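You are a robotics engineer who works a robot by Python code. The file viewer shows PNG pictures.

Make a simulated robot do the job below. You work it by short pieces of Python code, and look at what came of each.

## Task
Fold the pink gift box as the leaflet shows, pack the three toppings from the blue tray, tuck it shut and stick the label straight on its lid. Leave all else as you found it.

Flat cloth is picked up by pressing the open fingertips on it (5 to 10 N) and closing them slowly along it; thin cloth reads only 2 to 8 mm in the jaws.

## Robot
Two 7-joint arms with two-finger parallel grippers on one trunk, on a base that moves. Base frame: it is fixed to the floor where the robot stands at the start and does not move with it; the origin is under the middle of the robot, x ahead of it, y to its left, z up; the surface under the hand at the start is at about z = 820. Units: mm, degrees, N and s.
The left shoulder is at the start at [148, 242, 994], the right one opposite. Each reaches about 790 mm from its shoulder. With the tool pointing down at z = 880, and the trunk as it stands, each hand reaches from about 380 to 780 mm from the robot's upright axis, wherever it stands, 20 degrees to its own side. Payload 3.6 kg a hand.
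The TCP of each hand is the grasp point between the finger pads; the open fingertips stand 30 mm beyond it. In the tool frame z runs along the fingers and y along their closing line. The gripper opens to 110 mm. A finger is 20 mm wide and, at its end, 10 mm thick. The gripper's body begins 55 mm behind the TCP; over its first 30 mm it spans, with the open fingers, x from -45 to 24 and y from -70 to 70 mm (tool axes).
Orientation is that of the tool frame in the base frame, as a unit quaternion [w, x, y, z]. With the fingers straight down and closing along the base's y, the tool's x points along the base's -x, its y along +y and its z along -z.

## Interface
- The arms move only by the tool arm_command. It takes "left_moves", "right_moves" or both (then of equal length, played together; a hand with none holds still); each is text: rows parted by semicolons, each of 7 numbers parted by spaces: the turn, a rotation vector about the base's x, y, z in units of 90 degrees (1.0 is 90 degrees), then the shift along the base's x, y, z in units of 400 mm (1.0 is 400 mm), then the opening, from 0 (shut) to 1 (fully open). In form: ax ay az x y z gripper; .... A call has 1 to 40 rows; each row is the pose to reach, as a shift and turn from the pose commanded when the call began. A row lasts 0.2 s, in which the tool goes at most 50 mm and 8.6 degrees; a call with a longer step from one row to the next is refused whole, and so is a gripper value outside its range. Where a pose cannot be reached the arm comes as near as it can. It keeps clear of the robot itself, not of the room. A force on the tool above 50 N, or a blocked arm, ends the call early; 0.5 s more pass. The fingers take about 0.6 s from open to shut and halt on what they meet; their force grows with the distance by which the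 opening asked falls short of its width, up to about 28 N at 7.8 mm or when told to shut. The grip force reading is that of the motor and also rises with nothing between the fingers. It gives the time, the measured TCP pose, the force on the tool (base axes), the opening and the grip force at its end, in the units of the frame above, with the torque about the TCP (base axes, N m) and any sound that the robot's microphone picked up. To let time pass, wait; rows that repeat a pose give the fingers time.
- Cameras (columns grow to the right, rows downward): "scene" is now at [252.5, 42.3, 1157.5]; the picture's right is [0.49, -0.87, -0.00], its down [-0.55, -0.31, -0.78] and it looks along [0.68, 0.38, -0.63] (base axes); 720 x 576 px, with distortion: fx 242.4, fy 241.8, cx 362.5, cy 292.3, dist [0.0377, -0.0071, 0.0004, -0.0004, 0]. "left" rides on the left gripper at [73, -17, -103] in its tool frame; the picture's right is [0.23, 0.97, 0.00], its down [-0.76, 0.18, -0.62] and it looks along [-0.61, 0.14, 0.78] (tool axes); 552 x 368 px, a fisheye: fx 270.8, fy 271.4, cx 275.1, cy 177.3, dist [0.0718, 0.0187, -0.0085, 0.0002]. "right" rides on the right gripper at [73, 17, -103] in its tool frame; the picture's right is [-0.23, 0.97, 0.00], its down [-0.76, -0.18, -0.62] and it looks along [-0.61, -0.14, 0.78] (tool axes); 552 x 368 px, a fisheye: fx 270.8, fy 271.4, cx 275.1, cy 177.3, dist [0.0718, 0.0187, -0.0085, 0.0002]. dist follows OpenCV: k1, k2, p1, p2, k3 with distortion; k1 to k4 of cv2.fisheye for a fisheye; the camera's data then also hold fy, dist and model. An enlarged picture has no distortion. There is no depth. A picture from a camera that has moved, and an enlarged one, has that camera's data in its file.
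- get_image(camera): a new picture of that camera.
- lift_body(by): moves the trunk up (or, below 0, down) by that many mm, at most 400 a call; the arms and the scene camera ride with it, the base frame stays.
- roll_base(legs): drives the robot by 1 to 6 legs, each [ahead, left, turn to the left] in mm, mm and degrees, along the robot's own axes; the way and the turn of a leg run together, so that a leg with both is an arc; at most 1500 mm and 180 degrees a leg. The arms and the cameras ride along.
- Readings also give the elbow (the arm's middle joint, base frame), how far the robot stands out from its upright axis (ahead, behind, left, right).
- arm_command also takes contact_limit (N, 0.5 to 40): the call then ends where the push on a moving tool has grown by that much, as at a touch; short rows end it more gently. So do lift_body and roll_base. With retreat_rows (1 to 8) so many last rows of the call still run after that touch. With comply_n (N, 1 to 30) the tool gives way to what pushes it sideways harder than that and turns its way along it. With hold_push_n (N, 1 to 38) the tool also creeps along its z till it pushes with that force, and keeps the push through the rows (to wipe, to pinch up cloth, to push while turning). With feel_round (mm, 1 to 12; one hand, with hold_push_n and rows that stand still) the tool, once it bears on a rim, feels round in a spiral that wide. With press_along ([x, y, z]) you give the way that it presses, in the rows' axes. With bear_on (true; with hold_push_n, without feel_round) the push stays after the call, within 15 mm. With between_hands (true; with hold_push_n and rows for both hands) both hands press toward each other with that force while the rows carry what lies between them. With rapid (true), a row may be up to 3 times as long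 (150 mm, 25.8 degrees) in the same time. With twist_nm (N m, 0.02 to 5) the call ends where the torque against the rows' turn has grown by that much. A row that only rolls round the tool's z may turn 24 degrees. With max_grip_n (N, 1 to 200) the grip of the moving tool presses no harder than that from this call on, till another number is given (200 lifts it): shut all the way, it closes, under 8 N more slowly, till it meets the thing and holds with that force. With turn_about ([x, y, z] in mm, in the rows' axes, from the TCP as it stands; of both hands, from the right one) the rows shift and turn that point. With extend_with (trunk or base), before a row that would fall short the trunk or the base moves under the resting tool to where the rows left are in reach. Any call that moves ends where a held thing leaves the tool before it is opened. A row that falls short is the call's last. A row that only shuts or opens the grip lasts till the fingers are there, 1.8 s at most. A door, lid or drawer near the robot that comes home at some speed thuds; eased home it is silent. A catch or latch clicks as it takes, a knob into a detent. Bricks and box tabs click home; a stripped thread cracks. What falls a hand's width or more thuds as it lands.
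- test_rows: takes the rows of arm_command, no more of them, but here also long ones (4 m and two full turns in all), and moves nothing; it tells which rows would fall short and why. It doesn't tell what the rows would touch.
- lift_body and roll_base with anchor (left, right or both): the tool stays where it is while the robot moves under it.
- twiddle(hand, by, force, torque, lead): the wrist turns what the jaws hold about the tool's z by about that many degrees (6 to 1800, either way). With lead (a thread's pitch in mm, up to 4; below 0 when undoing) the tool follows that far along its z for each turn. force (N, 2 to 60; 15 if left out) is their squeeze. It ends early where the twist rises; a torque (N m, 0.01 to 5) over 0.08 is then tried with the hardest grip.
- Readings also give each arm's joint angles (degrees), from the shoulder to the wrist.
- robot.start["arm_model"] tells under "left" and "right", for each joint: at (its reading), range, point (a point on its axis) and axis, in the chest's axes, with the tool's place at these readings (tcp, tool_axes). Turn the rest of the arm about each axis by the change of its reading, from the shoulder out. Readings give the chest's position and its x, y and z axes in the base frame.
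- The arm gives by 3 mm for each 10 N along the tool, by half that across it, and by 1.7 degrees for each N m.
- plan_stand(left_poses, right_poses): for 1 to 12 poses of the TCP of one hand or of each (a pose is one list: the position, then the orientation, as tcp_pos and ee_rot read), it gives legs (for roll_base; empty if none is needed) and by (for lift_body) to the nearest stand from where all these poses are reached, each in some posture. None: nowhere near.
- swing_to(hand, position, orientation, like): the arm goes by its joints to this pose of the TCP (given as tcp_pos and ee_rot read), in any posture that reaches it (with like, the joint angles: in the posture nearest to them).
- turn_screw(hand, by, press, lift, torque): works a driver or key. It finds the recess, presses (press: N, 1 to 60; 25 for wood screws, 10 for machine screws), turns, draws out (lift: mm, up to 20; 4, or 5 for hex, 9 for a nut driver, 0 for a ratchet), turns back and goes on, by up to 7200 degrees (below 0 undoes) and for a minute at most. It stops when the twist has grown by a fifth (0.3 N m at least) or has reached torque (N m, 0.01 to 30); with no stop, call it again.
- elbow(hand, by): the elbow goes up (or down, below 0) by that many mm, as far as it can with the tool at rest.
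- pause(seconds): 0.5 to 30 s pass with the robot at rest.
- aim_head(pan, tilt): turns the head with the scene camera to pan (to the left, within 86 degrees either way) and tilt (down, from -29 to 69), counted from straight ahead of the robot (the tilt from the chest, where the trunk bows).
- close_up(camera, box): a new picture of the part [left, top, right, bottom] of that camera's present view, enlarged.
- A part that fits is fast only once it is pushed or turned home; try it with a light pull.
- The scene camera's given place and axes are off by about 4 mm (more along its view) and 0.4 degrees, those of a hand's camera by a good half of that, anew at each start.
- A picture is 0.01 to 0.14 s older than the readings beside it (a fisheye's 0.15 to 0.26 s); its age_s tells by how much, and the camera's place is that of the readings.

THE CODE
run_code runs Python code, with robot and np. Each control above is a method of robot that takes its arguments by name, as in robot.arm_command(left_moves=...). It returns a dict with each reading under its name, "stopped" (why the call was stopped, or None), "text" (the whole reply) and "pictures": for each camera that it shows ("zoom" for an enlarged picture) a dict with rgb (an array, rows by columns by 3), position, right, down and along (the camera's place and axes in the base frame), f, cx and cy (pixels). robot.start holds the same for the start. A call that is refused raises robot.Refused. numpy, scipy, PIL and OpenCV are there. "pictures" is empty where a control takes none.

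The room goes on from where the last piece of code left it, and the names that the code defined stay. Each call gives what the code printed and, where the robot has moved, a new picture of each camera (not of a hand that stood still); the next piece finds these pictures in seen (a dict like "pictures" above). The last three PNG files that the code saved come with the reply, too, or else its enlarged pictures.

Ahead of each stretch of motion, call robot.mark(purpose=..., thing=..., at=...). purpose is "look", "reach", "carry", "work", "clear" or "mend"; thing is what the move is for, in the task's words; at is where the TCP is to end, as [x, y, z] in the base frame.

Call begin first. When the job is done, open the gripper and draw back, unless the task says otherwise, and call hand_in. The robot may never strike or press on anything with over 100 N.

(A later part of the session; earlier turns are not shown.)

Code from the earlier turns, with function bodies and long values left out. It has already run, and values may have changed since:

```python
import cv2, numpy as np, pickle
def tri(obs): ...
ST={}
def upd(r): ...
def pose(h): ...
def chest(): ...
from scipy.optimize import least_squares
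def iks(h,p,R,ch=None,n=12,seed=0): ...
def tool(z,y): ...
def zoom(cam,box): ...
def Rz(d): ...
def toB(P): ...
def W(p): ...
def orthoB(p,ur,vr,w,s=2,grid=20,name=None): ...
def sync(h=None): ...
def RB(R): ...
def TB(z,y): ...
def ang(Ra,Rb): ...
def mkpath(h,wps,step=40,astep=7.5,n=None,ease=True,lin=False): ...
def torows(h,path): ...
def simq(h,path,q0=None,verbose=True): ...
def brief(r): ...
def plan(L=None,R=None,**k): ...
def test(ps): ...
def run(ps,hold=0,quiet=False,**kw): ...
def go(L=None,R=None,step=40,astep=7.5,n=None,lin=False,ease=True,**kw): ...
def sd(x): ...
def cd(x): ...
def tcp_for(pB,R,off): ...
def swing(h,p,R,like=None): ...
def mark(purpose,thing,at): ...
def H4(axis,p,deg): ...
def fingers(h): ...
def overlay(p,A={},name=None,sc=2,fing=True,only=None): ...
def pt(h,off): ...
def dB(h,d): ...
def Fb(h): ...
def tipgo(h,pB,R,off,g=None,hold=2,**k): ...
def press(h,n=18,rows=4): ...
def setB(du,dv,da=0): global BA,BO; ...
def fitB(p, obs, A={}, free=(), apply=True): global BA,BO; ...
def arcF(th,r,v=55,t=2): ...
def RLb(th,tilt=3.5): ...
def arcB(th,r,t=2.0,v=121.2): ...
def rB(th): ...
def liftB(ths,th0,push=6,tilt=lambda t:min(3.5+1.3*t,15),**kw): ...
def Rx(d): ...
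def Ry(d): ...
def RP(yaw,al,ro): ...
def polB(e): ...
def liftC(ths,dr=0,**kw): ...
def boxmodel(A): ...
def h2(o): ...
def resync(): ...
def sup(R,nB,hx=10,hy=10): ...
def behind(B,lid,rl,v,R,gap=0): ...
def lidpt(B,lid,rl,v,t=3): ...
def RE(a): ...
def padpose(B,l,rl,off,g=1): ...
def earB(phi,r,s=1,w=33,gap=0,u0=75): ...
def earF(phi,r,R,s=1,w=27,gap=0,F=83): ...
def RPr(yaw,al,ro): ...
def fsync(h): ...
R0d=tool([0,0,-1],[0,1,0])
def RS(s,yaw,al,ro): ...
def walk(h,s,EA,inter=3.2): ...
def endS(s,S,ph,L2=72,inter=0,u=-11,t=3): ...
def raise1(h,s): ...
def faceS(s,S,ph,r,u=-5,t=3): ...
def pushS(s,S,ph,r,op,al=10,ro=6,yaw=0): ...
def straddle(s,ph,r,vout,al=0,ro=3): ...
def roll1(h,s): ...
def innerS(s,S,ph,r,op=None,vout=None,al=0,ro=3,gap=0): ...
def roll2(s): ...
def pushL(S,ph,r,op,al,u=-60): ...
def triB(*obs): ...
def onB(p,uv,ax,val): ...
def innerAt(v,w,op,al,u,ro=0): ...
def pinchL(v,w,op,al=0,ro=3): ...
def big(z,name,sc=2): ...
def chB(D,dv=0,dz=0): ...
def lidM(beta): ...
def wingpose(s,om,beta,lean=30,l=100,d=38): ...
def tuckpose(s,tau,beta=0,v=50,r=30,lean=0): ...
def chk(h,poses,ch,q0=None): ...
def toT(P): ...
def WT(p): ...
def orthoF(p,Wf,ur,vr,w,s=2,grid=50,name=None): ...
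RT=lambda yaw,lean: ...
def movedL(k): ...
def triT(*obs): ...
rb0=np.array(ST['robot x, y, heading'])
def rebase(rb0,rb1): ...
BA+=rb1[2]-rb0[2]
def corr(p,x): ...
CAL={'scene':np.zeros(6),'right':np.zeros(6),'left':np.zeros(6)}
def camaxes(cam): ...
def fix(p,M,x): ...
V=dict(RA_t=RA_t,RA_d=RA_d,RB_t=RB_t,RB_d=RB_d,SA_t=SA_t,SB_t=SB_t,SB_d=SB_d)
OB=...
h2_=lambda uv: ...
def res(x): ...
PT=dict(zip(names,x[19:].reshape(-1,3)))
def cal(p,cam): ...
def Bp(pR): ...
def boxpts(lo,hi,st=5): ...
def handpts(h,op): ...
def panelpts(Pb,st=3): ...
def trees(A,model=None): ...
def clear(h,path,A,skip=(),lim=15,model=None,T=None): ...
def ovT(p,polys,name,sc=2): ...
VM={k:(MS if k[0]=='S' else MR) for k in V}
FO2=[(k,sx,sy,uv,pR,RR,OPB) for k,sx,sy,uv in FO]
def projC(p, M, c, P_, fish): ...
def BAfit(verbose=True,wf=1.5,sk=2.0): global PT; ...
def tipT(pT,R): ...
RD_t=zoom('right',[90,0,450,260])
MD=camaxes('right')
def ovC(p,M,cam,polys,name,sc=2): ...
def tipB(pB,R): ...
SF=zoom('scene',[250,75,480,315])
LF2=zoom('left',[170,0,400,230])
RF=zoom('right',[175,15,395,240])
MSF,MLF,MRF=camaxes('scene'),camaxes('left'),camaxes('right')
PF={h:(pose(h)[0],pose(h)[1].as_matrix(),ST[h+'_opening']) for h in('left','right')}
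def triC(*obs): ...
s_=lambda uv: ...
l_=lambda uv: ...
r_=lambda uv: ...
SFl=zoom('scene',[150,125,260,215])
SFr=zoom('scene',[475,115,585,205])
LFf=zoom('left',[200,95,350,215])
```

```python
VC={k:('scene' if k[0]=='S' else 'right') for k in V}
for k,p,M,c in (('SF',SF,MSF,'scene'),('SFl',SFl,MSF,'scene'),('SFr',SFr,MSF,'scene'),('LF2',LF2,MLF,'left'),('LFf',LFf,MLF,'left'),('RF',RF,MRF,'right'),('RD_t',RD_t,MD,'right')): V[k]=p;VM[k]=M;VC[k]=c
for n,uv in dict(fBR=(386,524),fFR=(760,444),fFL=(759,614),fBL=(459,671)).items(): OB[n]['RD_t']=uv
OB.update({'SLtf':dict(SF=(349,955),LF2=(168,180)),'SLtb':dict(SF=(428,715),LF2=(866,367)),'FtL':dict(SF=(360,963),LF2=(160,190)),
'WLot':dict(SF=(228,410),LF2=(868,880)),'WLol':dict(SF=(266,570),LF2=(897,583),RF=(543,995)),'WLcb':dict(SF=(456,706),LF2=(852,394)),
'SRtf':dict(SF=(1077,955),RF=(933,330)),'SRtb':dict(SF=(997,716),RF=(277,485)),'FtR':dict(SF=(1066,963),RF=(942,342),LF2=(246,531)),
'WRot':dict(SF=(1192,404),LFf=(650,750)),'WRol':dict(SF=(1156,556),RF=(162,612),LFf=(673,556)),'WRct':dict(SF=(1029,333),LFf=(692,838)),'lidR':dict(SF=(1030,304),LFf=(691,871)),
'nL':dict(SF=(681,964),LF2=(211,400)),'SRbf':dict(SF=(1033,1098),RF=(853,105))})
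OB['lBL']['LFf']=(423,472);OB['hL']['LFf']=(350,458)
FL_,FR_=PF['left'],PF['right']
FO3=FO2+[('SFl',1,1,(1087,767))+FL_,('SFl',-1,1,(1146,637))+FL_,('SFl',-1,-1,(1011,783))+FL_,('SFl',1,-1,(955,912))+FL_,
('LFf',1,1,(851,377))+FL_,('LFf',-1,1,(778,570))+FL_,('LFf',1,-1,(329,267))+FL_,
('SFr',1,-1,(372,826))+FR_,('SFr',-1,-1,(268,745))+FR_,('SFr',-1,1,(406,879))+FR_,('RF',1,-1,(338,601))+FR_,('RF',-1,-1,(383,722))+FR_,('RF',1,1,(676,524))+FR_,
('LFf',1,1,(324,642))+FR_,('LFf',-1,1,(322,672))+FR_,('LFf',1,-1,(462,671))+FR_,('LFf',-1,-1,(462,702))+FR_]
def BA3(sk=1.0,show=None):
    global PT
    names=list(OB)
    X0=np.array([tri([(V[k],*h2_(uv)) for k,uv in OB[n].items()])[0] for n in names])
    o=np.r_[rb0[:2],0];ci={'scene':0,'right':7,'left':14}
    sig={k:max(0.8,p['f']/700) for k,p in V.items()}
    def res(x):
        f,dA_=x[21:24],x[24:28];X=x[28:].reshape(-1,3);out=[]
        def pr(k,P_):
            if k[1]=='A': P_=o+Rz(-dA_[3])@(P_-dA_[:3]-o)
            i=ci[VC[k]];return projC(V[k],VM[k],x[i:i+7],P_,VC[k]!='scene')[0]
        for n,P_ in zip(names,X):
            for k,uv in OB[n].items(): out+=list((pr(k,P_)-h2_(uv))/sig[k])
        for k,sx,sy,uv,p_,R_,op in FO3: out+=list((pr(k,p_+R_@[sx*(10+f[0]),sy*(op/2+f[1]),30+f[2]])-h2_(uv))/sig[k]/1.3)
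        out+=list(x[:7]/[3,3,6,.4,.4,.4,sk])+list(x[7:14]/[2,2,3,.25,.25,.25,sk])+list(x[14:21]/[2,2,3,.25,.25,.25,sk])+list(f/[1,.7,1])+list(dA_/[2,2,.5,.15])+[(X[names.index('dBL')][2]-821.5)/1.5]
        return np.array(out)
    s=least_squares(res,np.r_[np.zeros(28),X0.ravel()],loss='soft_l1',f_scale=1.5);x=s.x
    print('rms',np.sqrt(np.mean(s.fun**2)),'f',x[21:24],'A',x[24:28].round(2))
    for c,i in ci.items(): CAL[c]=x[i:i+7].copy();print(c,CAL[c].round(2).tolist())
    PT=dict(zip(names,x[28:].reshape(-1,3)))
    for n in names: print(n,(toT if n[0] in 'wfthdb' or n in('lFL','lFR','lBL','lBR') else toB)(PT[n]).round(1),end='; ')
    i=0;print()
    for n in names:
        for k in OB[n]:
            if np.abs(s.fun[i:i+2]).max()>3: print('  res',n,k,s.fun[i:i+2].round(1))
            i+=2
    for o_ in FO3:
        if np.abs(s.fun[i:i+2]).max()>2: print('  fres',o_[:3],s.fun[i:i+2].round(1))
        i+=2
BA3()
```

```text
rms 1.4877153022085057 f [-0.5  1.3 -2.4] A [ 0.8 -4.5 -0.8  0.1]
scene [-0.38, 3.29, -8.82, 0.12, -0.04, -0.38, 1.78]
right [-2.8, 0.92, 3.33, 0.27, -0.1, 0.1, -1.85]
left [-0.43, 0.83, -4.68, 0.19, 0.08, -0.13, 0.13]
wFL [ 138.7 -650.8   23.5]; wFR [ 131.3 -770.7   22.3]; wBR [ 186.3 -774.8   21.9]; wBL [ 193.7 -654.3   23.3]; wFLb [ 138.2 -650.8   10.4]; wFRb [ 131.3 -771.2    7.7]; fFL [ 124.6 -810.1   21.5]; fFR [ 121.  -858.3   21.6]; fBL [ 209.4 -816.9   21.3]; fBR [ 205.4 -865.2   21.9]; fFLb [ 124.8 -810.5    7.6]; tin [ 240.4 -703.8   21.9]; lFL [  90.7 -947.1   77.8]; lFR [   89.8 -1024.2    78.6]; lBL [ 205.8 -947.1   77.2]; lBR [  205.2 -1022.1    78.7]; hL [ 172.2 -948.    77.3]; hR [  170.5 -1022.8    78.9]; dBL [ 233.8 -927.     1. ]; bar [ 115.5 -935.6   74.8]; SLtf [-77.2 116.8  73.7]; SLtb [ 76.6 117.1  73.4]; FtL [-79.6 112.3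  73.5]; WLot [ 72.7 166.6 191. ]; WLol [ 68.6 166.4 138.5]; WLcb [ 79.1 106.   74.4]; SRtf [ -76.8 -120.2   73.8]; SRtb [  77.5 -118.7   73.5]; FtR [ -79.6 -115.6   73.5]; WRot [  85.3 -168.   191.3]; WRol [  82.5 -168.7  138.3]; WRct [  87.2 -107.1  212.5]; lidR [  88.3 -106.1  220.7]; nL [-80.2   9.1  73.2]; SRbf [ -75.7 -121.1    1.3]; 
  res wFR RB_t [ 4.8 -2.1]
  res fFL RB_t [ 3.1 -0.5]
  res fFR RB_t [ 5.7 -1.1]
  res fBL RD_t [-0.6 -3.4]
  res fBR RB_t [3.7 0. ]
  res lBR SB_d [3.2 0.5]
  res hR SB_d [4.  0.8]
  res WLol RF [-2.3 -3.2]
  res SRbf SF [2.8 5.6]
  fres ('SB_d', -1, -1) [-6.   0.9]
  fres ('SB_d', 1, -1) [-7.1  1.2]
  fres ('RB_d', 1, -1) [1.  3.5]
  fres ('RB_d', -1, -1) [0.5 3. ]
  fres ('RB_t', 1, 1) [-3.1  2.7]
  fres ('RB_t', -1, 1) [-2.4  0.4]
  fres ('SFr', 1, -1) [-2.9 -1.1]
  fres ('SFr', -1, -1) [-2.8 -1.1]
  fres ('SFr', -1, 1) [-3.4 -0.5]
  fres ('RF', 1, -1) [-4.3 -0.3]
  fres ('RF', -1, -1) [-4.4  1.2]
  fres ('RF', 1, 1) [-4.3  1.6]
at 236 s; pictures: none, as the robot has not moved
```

```python
setB(0,-1.3,0)
HU,HW,LL,TLEN=78.5,74.0,146.5,65.0
def model2(A):
    out={};be=A.get('beta',-3.6);el,ed=lidM(be);H=np.array([A.get('HU',HU),0,HW]);ev=np.array([0,1.,0])
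    out['base']=np.array([[-76,-117,3],[76,-117,3],[76,117,3],[-76,117,3.]])
    uf=A.get('uf',-79.6);out['F']=np.array([[-75,-114,1],[uf,-114,73.5],[uf,114,73.5],[-75,114,1.]]);out['B']=np.array([[76,-114,1],[H[0],-114,74],[H[0],114,74],[76,114,1.]])
    out['lid']=np.array([H+l*el+v*ev for l,v in((0,-106),(LL,-106),(LL,106),(0,106))])
    et=el*cd(A.get('tau',0))+ed*sd(A.get('tau',0))
    out['tuck']=np.array([H+LL*el+r*et+v*ev for r,v in((0,-101),(TLEN-17,-101),(TLEN-5,-96),(TLEN,-84),(TLEN,84),(TLEN-5,96),(TLEN-17,101),(0,101))])
    for s,n in((1,'L'),(-1,'R')):
        out['S'+n]=np.array([[-77,s*118,1],[-77,s*118,73.5],[77,s*118,73.5],[77,s*118,1.]]);out['I'+n]=np.array([[-70,s*108.5,3],[-72,s*108.5,74.5],[72,s*108.5,74.5],[70,s*108.5,3.]])
        om=A.get('om'+n,0);ew=s*ev*cd(om)+ed*sd(om)
        out['W'+n]=np.array([H+s*106*ev+l*el+d*ew for l,d in((1,0),(4,14),(21,37),(64.5,61.5),(117.5,61.5),(138.7,0))])
    return out
A2=dict(beta=-3.6,tau=0,omL=13,omR=0)
def ov2(p,cam,A,name,sc=2,M=None,only=None):
    ovC(p,camaxes(cam) if M is None else M,cam,[(W(Pb),(0,0,255)) for k,Pb in model2(A).items() if only is None or k in only]+[(f,(255,255,0)) for h in('left','right') for f in fingers(h)],name,sc)
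ov2(SF,'scene',A2,'a.png')
mark('reach','pink gift box (tuck flap)',pose('left')[0]+[0,0,100])
c_a=np.array(ST['chest position']);r=upd(robot.lift_body(by=100));resync();brief(r);print(np.array(ST['chest position'])-c_a,ST['chest axes'])
```

```text
BO [645.3 182.1 820. ] BA -8.35
t 238.1 stopped: None
  left B [  3.3 217.6 294.7] cmdB [  3.3 217.6 294.7] rotErr 0.0 F [-0.7 -0.6  0.1] T [-13.  18. -30.] op 39.2 gf 0.1 q [100, 34, -47, 56, 156, -125, -13]
  right B [  15.7 -222.1  302.8] cmdB [  15.7 -222.1  302.8] rotErr 0.0 F [-0.7  0.3 -0.4] T [-24.  27. -10.] op 39.4 gf 0.0 q [114, 28, -63, 46, 155, -136, -11]
[-41.7   5.2 100.2] [[0.9611, -0.1392, -0.2386], [0.1433, 0.9897, 0.0], [0.2362, -0.0342, 0.9711]]
at 238 s; pictures: scene, right, left, a.png
```

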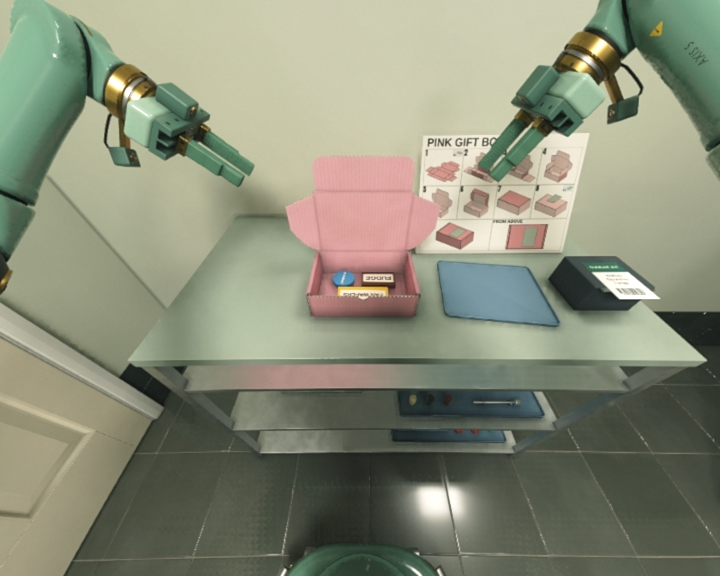

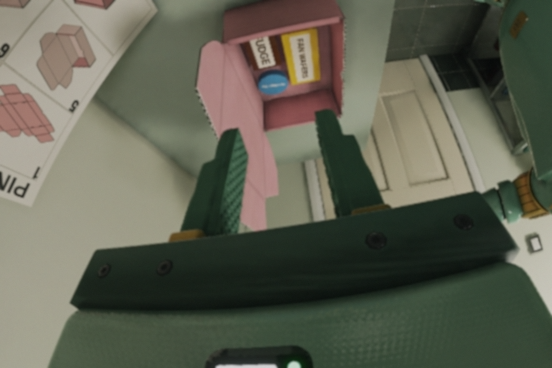

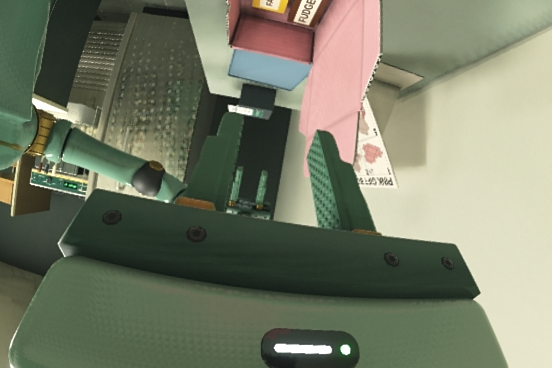

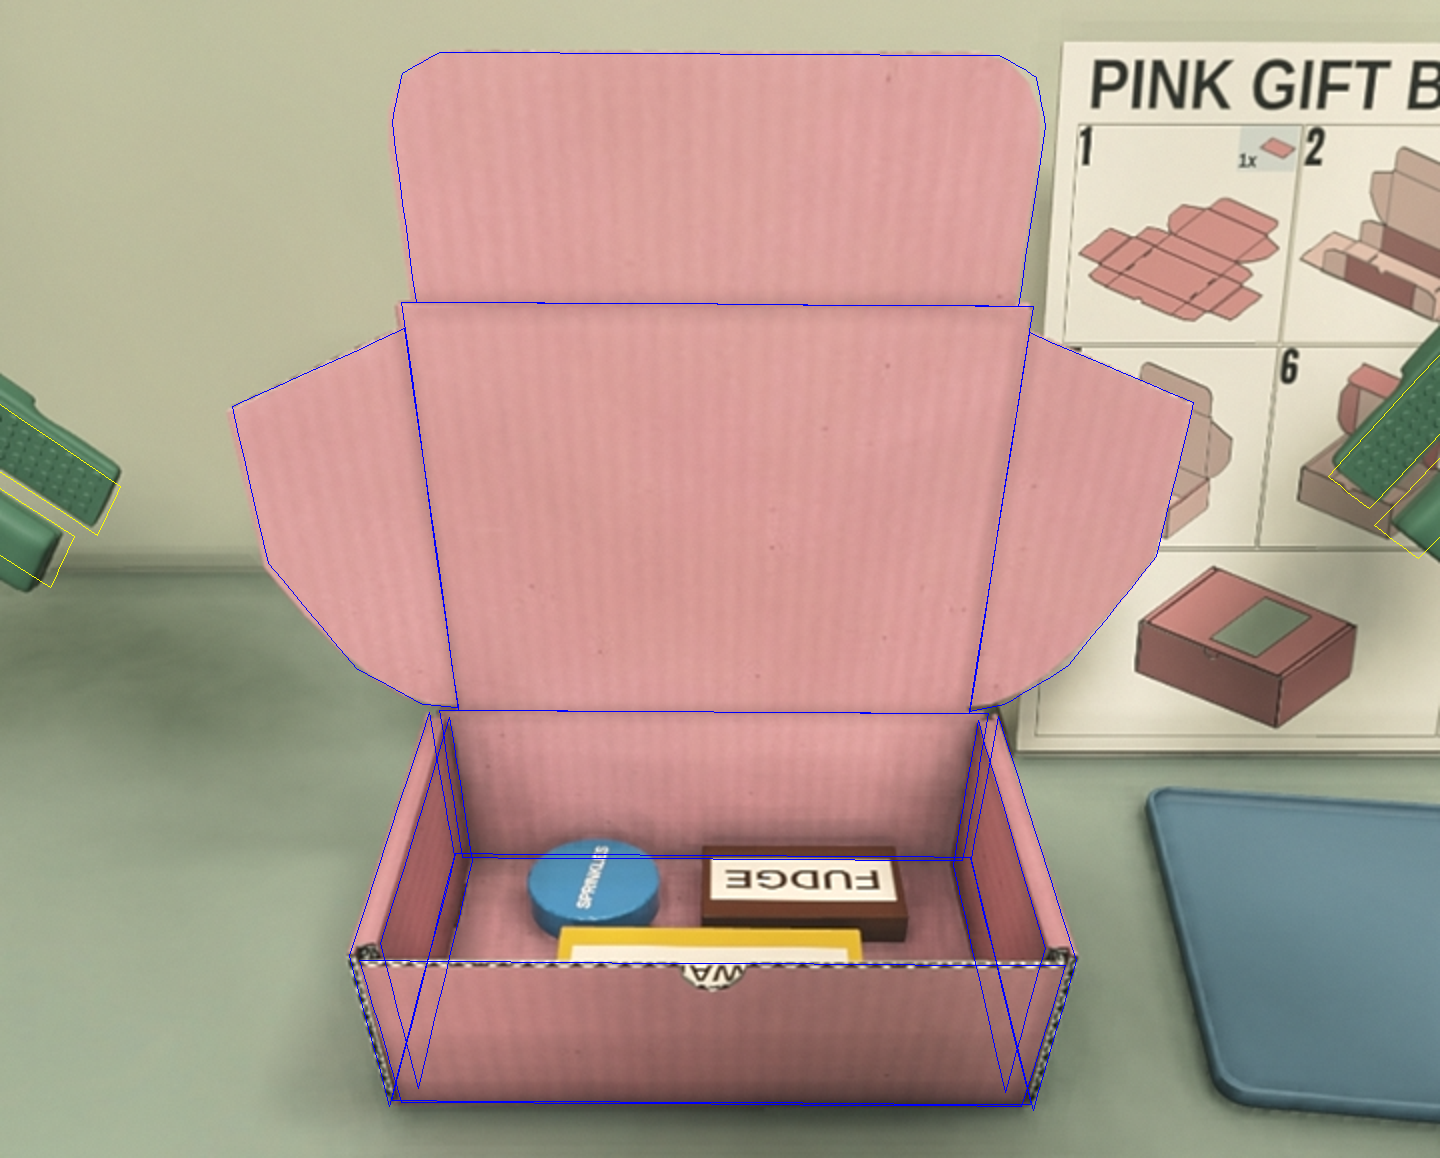

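```python
def wingpose(s,om,beta,lean=22,l=98,d=47,hu=None):
    el,ed=lidM(beta);ev=np.array([0,s,0.]);ew=ev*cd(om)+ed*sd(om)
    tip=np.array([HU if hu is None else hu,s*106,HW])+l*el+d*ew
    z=-(el*cd(lean)+ew*sd(lean));x=ew*cd(lean)-el*sd(lean);y=np.cross(z,x)
    return tip-30*z,np.c_[x,y,z]
def tuckpose(s,tau,beta=-3.6,v=72,r=32,lean=50):
    el,ed=lidM(beta);et=el*cd(tau)+ed*sd(tau);ev=np.array([0,s,0.])
    tip=np.array([HU,s*v,HW])+LL*el+r*et
    z=-(et*cd(lean)+ev*sd(lean));x=ev*cd(lean)-et*sd(lean);y=np.cross(z,x)
    return tip-30*z,np.c_[x,y,z]
def chNow(du=0):
    c,C=chest();return toB(c)+[du,0,0],Rz(-BA)@C
for du in(0,25,50,70):
    ch=chNow(du);print('du',du)
    for h,s in(('left',1),('right',-1)):
        print('  wing',h,chk(h,[wingpose(s,o,-3.6) for o in range(0,98,16)]+[wingpose(s,97,b) for b in range(5,56,10)],ch))
    for ln in (50,65): print('  tuck',ln,chk('left',[tuckpose(1,t,lean=ln) for t in range(0,106,15)],ch))
```

```text
du 0
  wing left (np.float64(34.8), 19, [102, 1, 4, 22, 71, -140, -28], [60, 28, -71, 122, 13, -107, 114], array([-306.,  366.,   83.]))
  wing right (np.float64(32.9), 17, [104, 1, 3, 19, 70, -138, -30], [60, 29, -71, 122, 13, -107, 114], array([-306., -367.,   83.]))
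  tuck 50 (np.float64(35.5), 20, [104, -3, 27, 22, 73, -134, -25], [49, 16, -16, 95, 91, -45, -128], array([-323.,  318.,   45.]))
  tuck 65 (np.float64(23.5), 18, [101, -3, 40, 22, 74, -132, -29], [56, 4, 0, 81, 107, -80, -134], array([-292.,  266.,   63.]))
du 25
  wing left (np.float64(0.0), 15, [107, 4, -35, 17, 110, -135, -26], [58, 29, -71, 126, 13, -112, 115], array([-290.,  368.,   75.]))
  wing right (np.float64(0.0), 17, [106, 6, -39, 20, 115, -136, -24], [58, 29, -71, 126, 13, -112, 115], array([-290., -368.,   75.]))
  tuck 50 (np.float64(1228.5), 0, [112, -1, 9, 7, 87, -127, -31], [170, 147, 132, 2, 112, -87, -172], array([-589.,  393.,   17.]))
  tuck 65 (np.float64(0.0), 26, [97, 4, -5, 28, 118, -127, -23], [51, 7, -2, 89, 107, -77, -130], array([-283.,  278.,   48.]))
du 50
  wing left (np.float64(0.0), 12, [103, 18, -60, 45, 137, -130, -13], [55, 29, -72, 131, 13, -117, 116], array([-275.,  367.,   65.]))
  wing right (np.float64(0.0), 12, [103, 19, -61, 45, 137, -130, -13], [55, 29, -71, 131, 13, -117, 116], array([-275., -367.,   65.]))
  tuck 50 (np.float64(0.0), 32, [98, 10, -30, 41, 132, -127, -11], [46, 27, -24, 108, 83, -34, -116], array([-299.,  373.,   48.]))
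  tuck 65 (np.float64(0.0), 32, [89, 11, -19, 48, 131, -121, -15], [48, 9, -3, 96, 107, -75, -127], array([-275.,  289.,   35.]))
du 70
  wing left (np.float64(0.0), 9, [103, 24, -66, 56, 141, -126, -10], [52, 28, -72, 134, 12, -120, 117], array([-264.,  366.,   56.]))
  wing right (np.float64(0.0), 8, [104, 24, -66, 56, 141, -125, -10], [52, 28, -72, 134, 12, -120, 117], array([-264., -366.,   55.]))
  tuck 50 (np.float64(0.0), 27, [95, 16, -36, 53, 137, -122, -7], [44, 31, -27, 113, 77, -30, -110], array([-290.,  391.,   52.]))
  tuck 65 (np.float64(0.0), 29, [85, 15, -23, 59, 135, -117, -11], [45, 11, -4, 102, 106, -74, -125], array([-268.,  298.,   27.]))
at 238 s; pictures: none, as the robot has not moved
```

```python
rbA=np.array(ST['robot x, y, heading'])
mark('reach','pink gift box (tuck flap)',pose('left')[0]+Rz(BA)@[55,0,0])
r=upd(robot.roll_base(legs=[[55,0,0]]));rbB=np.array(ST['robot x, y, heading']);rebase(rbA,rbB);brief(r);print(rbB,toB([rbB[0],rbB[1],820]))
z=zoom('scene',[255,125,470,345]);ov2(z,'scene',A2,'a.png',1)
z=zoom('left',[200,0,420,230]);ov2(z,'left',A2,'b.png')
```

```text
t 239.8 stopped: None
  left B [ 54.8 217.6 296.5] cmdB [ 59.1 213.2 294.7] rotErr 0.4 F [0.2 0.3 0.7] T [ 12. -79.  30.] op 39.2 gf 0.1 q [100, 34, -47, 57, 156, -125, -13]
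  right B [  68.2 -221.9  305.9] cmdB [  72.2 -226.5  302.8] rotErr 0.1 F [0.1 0.1 0.4] T [-30.  -4.   0.] op 39.4 gf 0.0 q [114, 28, -64, 46, 155, -136, -11]
[ 76.8 262.   -8.2] [-574.1   -3.5    0. ]
at 240 s; pictures: scene, right, left, a.png, b.png
```

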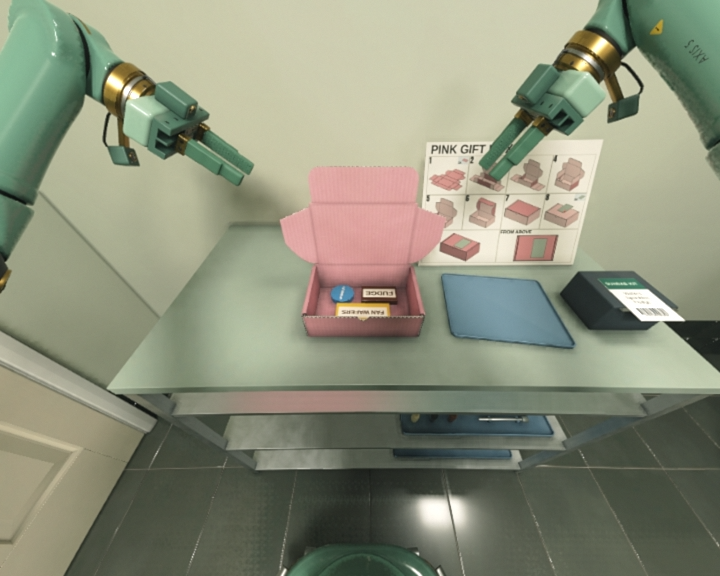

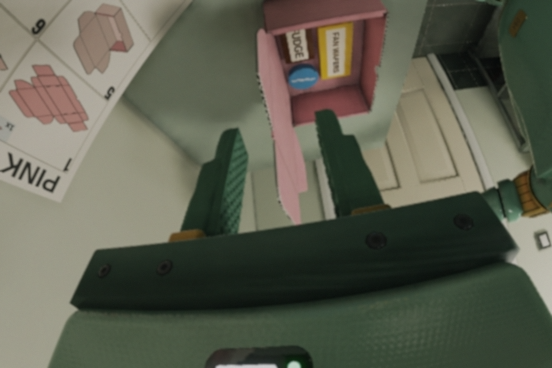

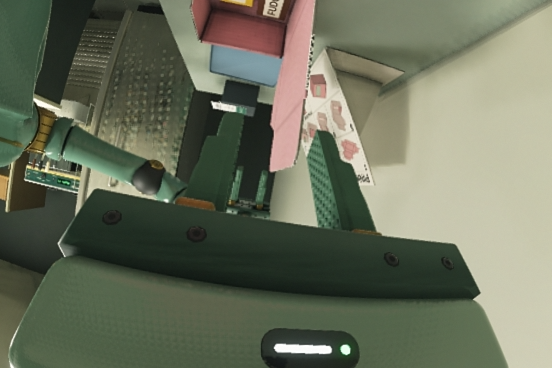

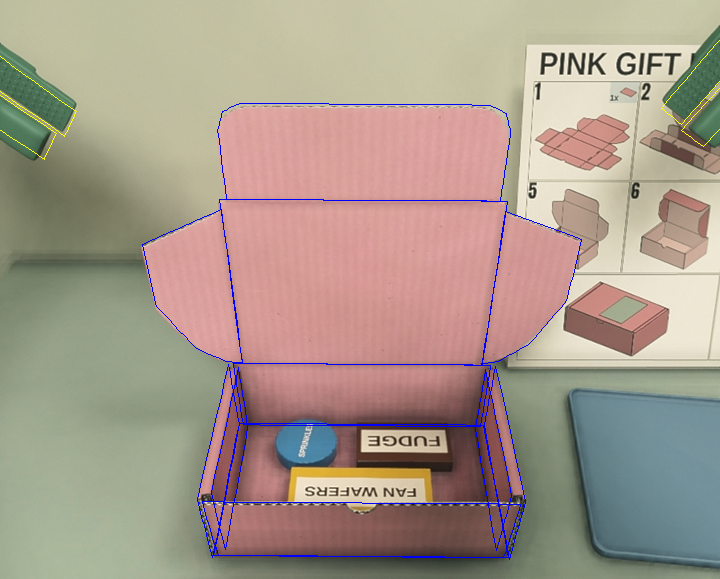

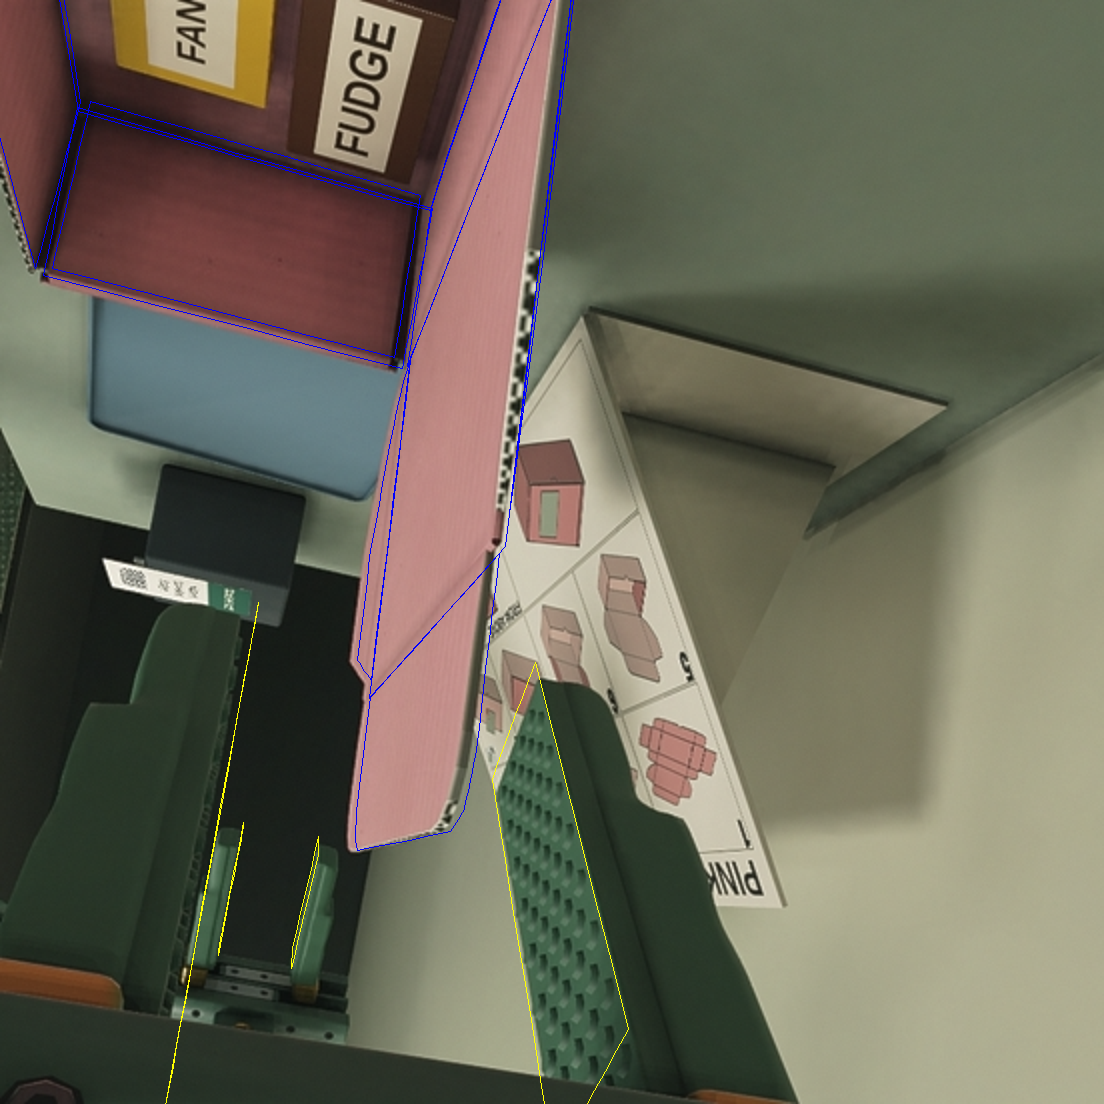

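```python
resync();A2['beta']=-3.2
def tp(tau,op,back=0,**k):
    p,R=Bp(tuckpose(1,tau,beta=A2['beta'],lean=55,v=70,r=31,**k));return (p-back*R[:,2],R,op/110)
psA=plan(L=[tp(0,34,70),tp(0,30,35),tp(0,28,0)],step=30)
clear('left',psA['left'],A2,model=model2)
tw=[tp(t,0) for t in np.linspace(0,105,15)[1:]]
for t in(30,60,90,105): clear('left',[tp(t,3)],dict(A2,tau=t),model=model2,skip=('tuck',),lim=25)
test({'left':psA['left']+tw})
```

```text
left clearance {('f+', 'tuck'): (14.0, 4), ('f-', 'tuck'): (14.0, 4)}
left clearance {('f+', 'lid'): (22.9, 0), ('f-', 'lid'): (22.9, 0)}
left clearance {('f+', 'lid'): (22.9, 0), ('f-', 'lid'): (22.9, 0)}
left clearance {('f+', 'lid'): (22.9, 0), ('f-', 'lid'): (22.8, 0)}
left clearance {('f+', 'lid'): (22.5, 0), ('f-', 'lid'): (19.1, 0)}
left sim: err 0.0 minmargin 11 jump 15 [  43.   14.  -11.  105.   93.  -55. -125.] elbow [-297.  314.   24.]
19 rows: every row is in reach
at 240 s; pictures: scene
```

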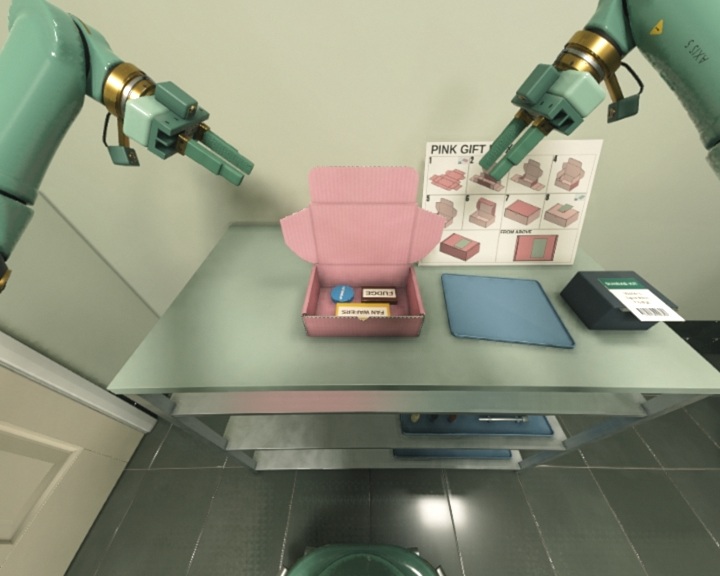

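```python
mark('reach','pink gift box (tuck flap)',psA['left'][-1][0])
r=run(psA,hold=1)
z=zoom('left',[180,20,400,240]);ov2(z,'left',A2,'a.png',only=['tuck','lid'])
```

```text
t 242.2 stopped: None
  left B [ 89.7  95.9 268.6] cmdB [ 89.4  94.6 268.4] rotErr 0.2 F [-0.2  0.4  0.7] T [11. -8. 10.] op 28.3 gf 0.1 q [98, 17, -44, 47, 141, -114, -18]
  right B [  68.6 -222.2  305.4] cmdB [  68.2 -221.9  305.9] rotErr 0.0 F [-0.2 -0.1  0.2] T [ -7. -21.  10.] op 39.4 gf 0.2 q [114, 28, -64, 46, 155, -136, -11]
  >> left joints allow a turn about the tool's z of: [180.0, -200.0]
at 242 s; pictures: scene, left, a.png
```

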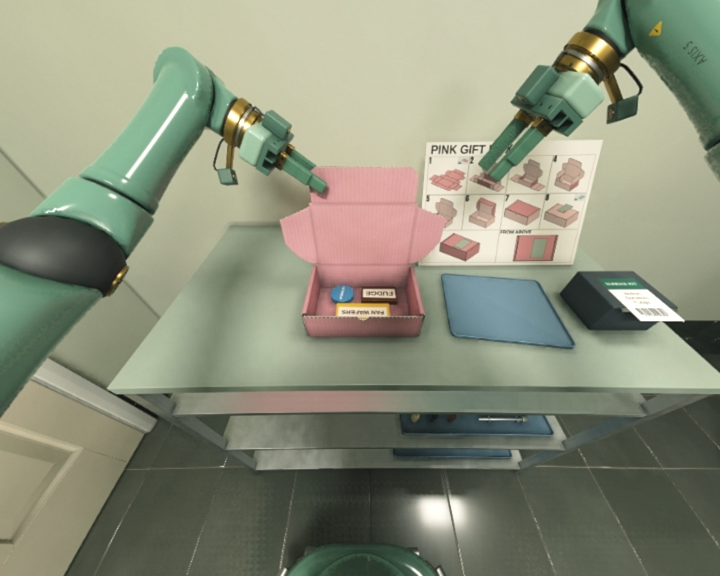

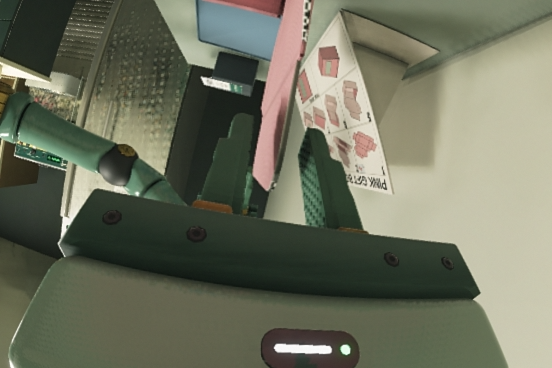

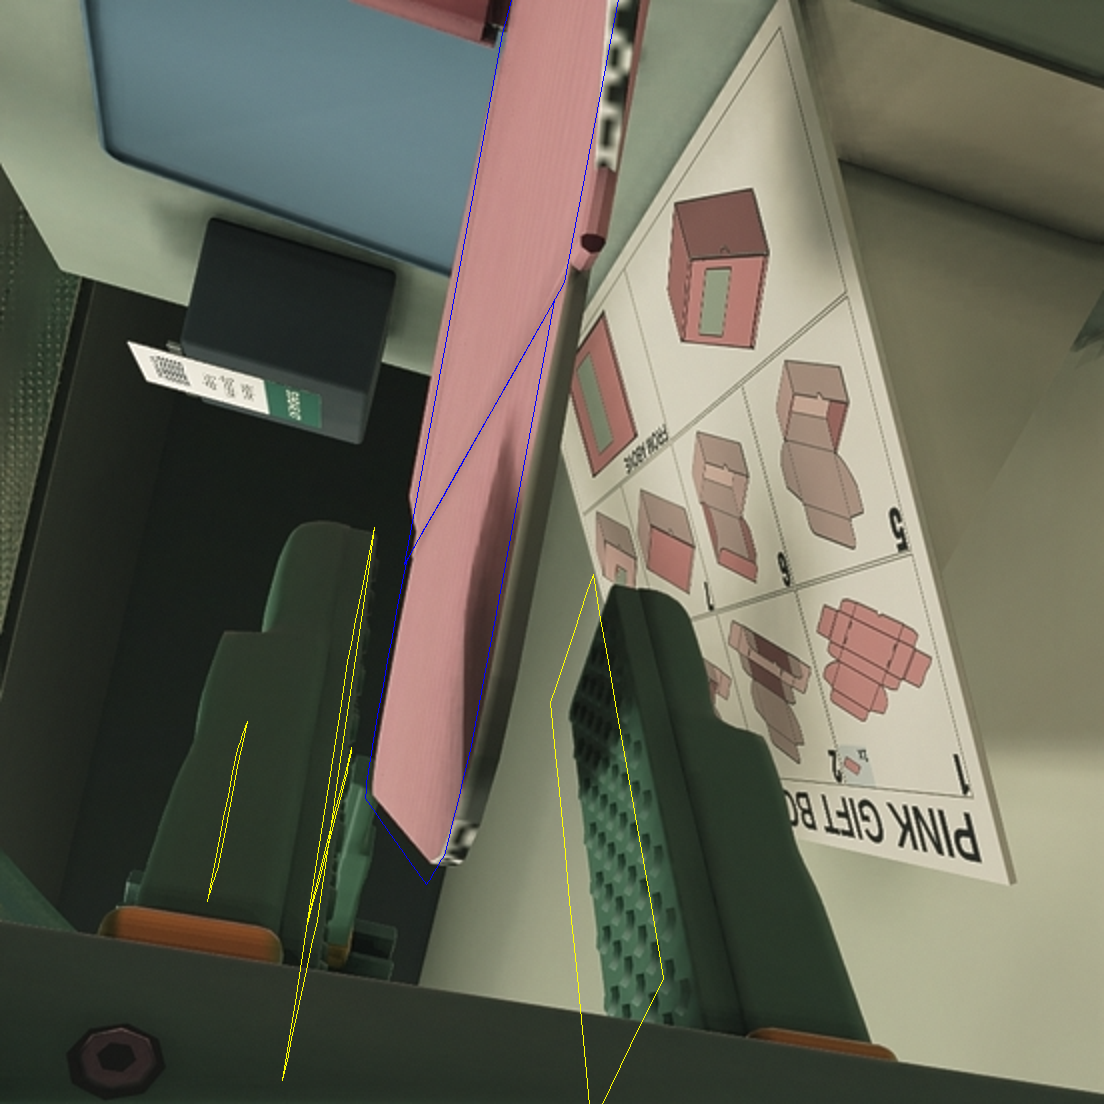

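```python
LL=145.0
def tp(tau,op,back=0,**k):
    p,R=Bp(tuckpose(1,tau,beta=A2['beta'],lean=55,v=70,r=32.5,**k));return (p-back*R[:,2],R,op/110)
mark('work','pink gift box (fold the tuck flap)',tp(105,0)[0])
r=run({'left':[tp(0,0)]},quiet=True);print(ST['left_opening'],Fb('left'),ST['left_gripper_force'])
r=run({'left':[tp(t,0) for t in (5,12,19.5,27,34.5,42,49)]})
z=zoom('scene',[255,125,470,345]);ov2(z,'scene',dict(A2,tau=49),'a.png',2)
```

```text
2.4 [ 0.6 -0.5 -0.4] 27.9
t 244.7 stopped: None
  left B [ 50.5  96.7 254.2] cmdB [ 51.   94.6 253.4] rotErr 0.7 F [ 0.7 -0.2 -0.8] T [ 68. 293.  40.] op 2.5 gf 27.8 q [72, 28, -29, 96, 104, -82, -46]
  right B [  68.5 -222.2  305.6] cmdB [  68.2 -221.9  305.9] rotErr 0.0 F [-0.6  0.4  0.5] T [ 31.  -6. -40.] op 39.4 gf 0.1 q [114, 28, -64, 46, 155, -136, -11]
  >> left joints allow a turn about the tool's z of: [130.0, -270.0]
at 245 s; pictures: scene, left, a.png
```

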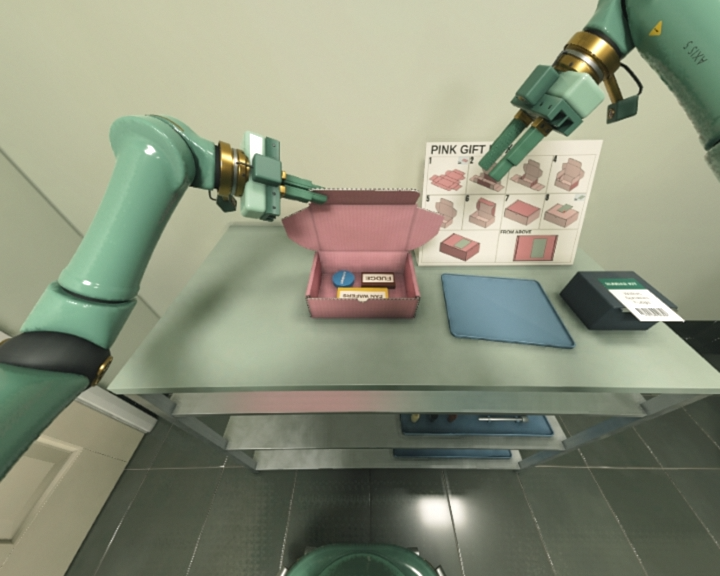

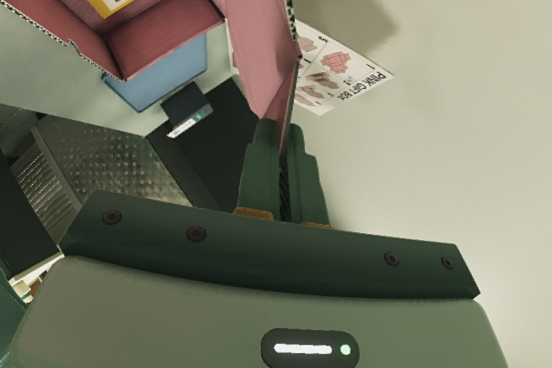

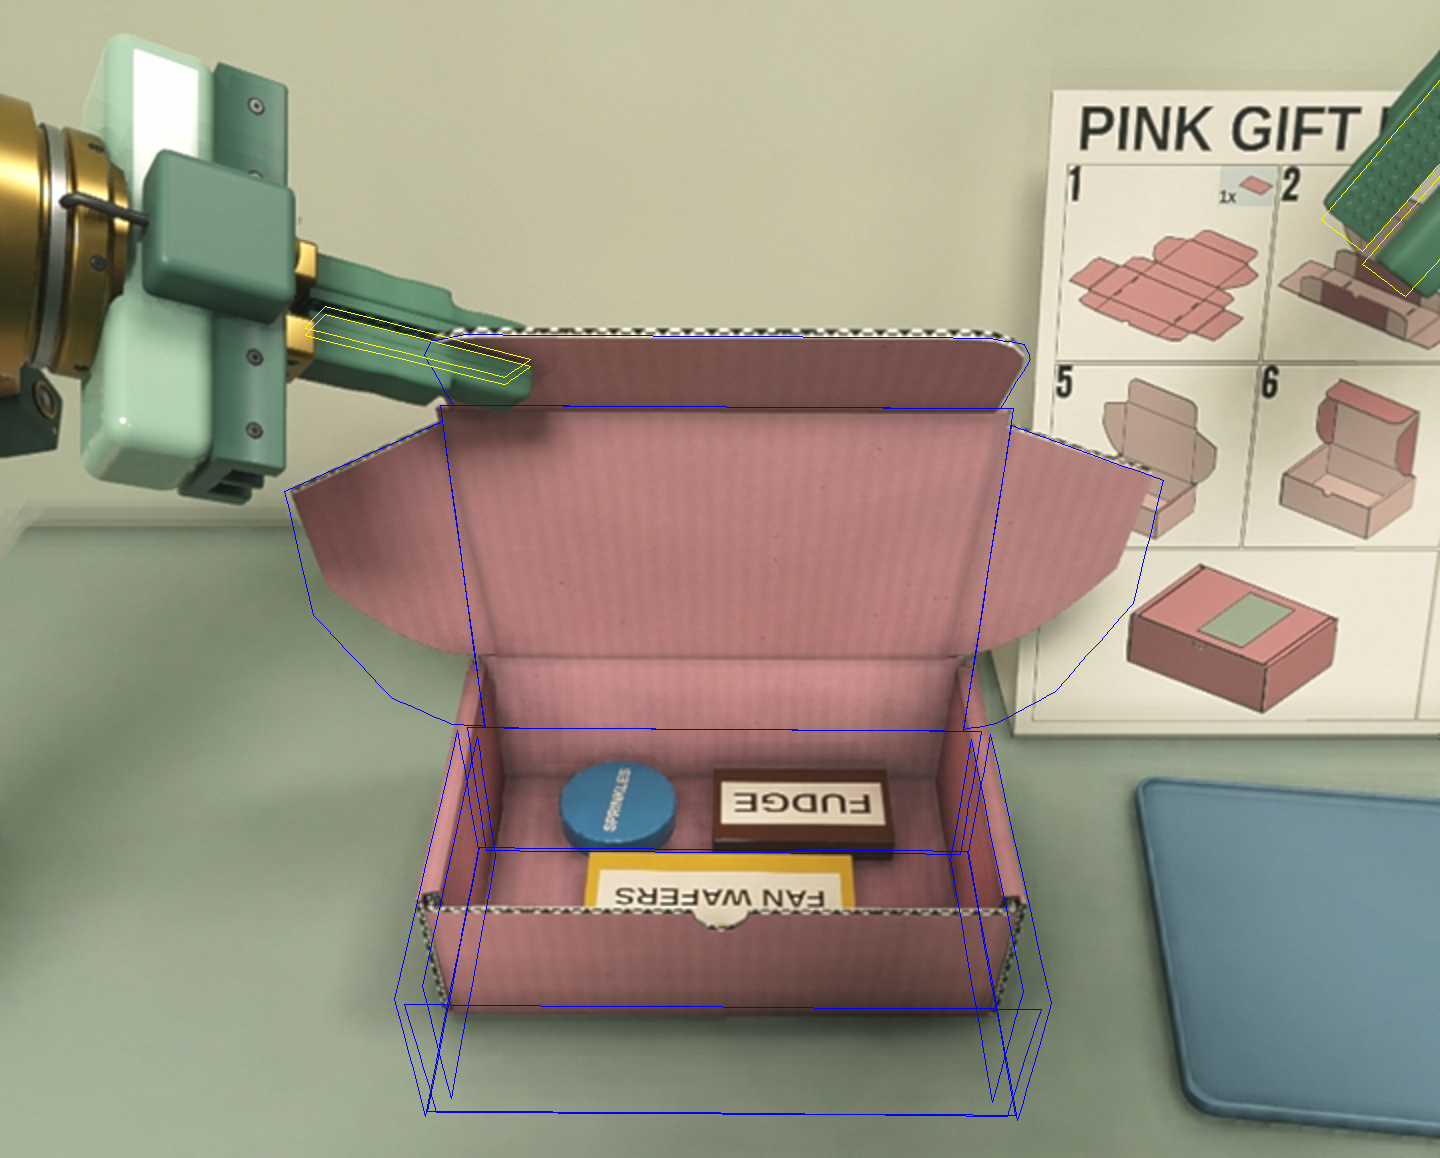

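```python
def fit2(obs,A,free,apply=False,dof=(0,1,2)):
    # obs: (picture,M,cam,panel,index,uv2x); unknowns: du,dv,da,pitch(about the front bottom edge) + angles
    def geo(x):
        a=dict(A);a.update({k:x[4+i] for i,k in enumerate(free)});m=model2(a);o=np.array([-76,0,0.])
        return {k:W(((P_-o)@Ry(-x[3]).T+o)@Rz(x[2]).T+[x[0],x[1],0]) for k,P_ in m.items()}
    def res(x):
        m=geo(x);out=[]
        for p,M,c,k,i,uv in obs: out+=list((projC(p,M,CAL[c],m[k][i],c!='scene')[0]-h2_(uv))/max(1,p['f']/800))
        return np.r_[out,[x[i]*(1e-3 if i in dof else 100) for i in range(4)]]
    s=least_squares(res,[0,0,0,0]+[A.get(k,0) for k in free]);print('shift',s.x[:4].round(1),dict(zip(free,s.x[4:].round(1).tolist())),'res',s.fun[:-4].round().astype(int).tolist())
    if apply: setB(*s.x[:3]);A.update({k:float(s.x[4+i]) for i,k in enumerate(free)})
    return s.x
Mz=camaxes('scene');o_=lambda k,i,uv:(z,Mz,'scene',k,i,uv)
x=fit2([o_('SL',1,(417,906)),o_('SR',1,(1027,906)),o_('SL',0,(445,1008)),o_('SR',0,(1000,1010)),o_('SL',2,(468,662)),o_('SR',2,(979,664)),o_('lid',1,(1010,410)),o_('lid',2,(437,410)),o_('WR',4,(1152,468)),o_('WR',3,(1117,568)),o_('WL',4,(290,491)),o_('WL',3,(325,583))],A2,['beta','omL','omR'],dof=(0,1,2,3))
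```

```text
shift [51.7  0.8  0.4  1.6] {'beta': 14.8, 'omL': 12.6, 'omR': 1.8} res [0, -2, 0, -2, 0, 4, -1, 4, 0, -2, -3, -2, 0, 0, 0, 0, 1, 1, 0, -2, 0, 0, 1, 0]
at 245 s; pictures: none, as the robot has not moved
```

```python
def shifted(du,dv=0):
    return lambda A:{k:P_+[du,dv,0] for k,P_ in model2(A).items()}
Rh=RS(-1,0.4,0,22)
gh=W([12,-112.3,62]);zz=Rh[:,2]
ps=plan(R=[(W([20,-190,215]),RB(Rz(45)@Ry(-25)@R0d),0.33),(gh-75*zz+dB('right',[0,0,0]) if False else gh-75*zz,Rh,0.28),(gh-35*zz,Rh,0.27),(gh,Rh,0.26)],step=38)
clear('right',ps['right'],dict(beta=16,tau=30,omL=13),model=shifted(52,0.8),lim=25);test(ps)
print([toB(p).round().tolist() for p,R,g in ps['right']])
```

```text
right clearance {('f+', 'F'): (21.2, 12), ('f+', 'SR'): (19.1, 14), ('f+', 'IR'): (9.6, 14), ('f-', 'SR'): (9.3, 14), ('f-', 'IR'): (18.8, 14)}
right sim: err 0.0 minmargin 13 jump 14 [ 98.  30. -90. 100.  94. -97. 101.] elbow [-186. -373.  251.]
15 rows: every row is in reach
[[62.0, -221.0, 296.0], [55.0, -218.0, 284.0], [48.0, -215.0, 270.0], [40.0, -210.0, 256.0], [32.0, -203.0, 241.0], [25.0, -196.0, 225.0], [18.0, -187.0, 210.0], [9.0, -172.0, 196.0], [0.0, -153.0, 184.0], [-7.0, -135.0, 171.0], [-13.0, -120.0, 157.0], [-16.0, -113.0, 139.0], [-11.0, -112.0, 115.0], [2.0, -112.0, 86.0], [12.0, -112.0, 62.0]]
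at 245 s; pictures: scene
```

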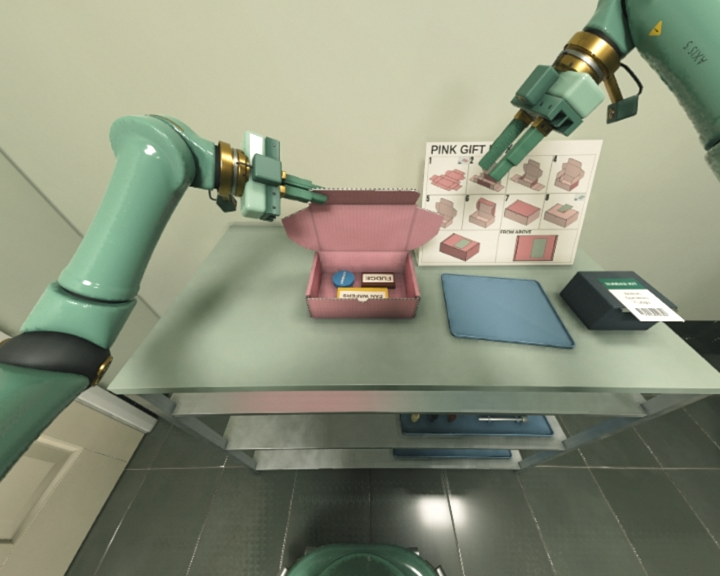

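```python
mark('mend','pink gift box (hold it by its right wall)',gh)
r=run(ps,quiet=True);print(toB(pose('right')[0]),Fb('right'),r['stopped'])
z=zoom('right',[170,20,390,240]);big(z,'a.png',1)
r=run({'right':[(gh,Rh,0)]},max_grip_n=18)
```

```text
[  12.7 -112.4   60.9] [0.4 0.3 0.6] None
t 249.8 stopped: None
  left B [ 50.7  96.3 253.9] cmdB [ 51.   94.6 253.4] rotErr 0.7 F [ 0.1 -0.9 -0.2] T [ 63. 191.  40.] op 2.4 gf 28.4 q [72, 28, -29, 96, 104, -82, -46]
  right B [  12.7 -111.9   60.7] cmdB [  12.  -112.3   62. ] rotErr 0.2 F [-1.3  1.1  0.6] T [ 23. -17.  50.] op 8.9 gf 18.2 q [99, 30, -92, 100, 94, -96, 101]
  >> right joints allow a turn about the tool's z of: [70.0, -270.0]
at 250 s; pictures: scene, right, a.png
```

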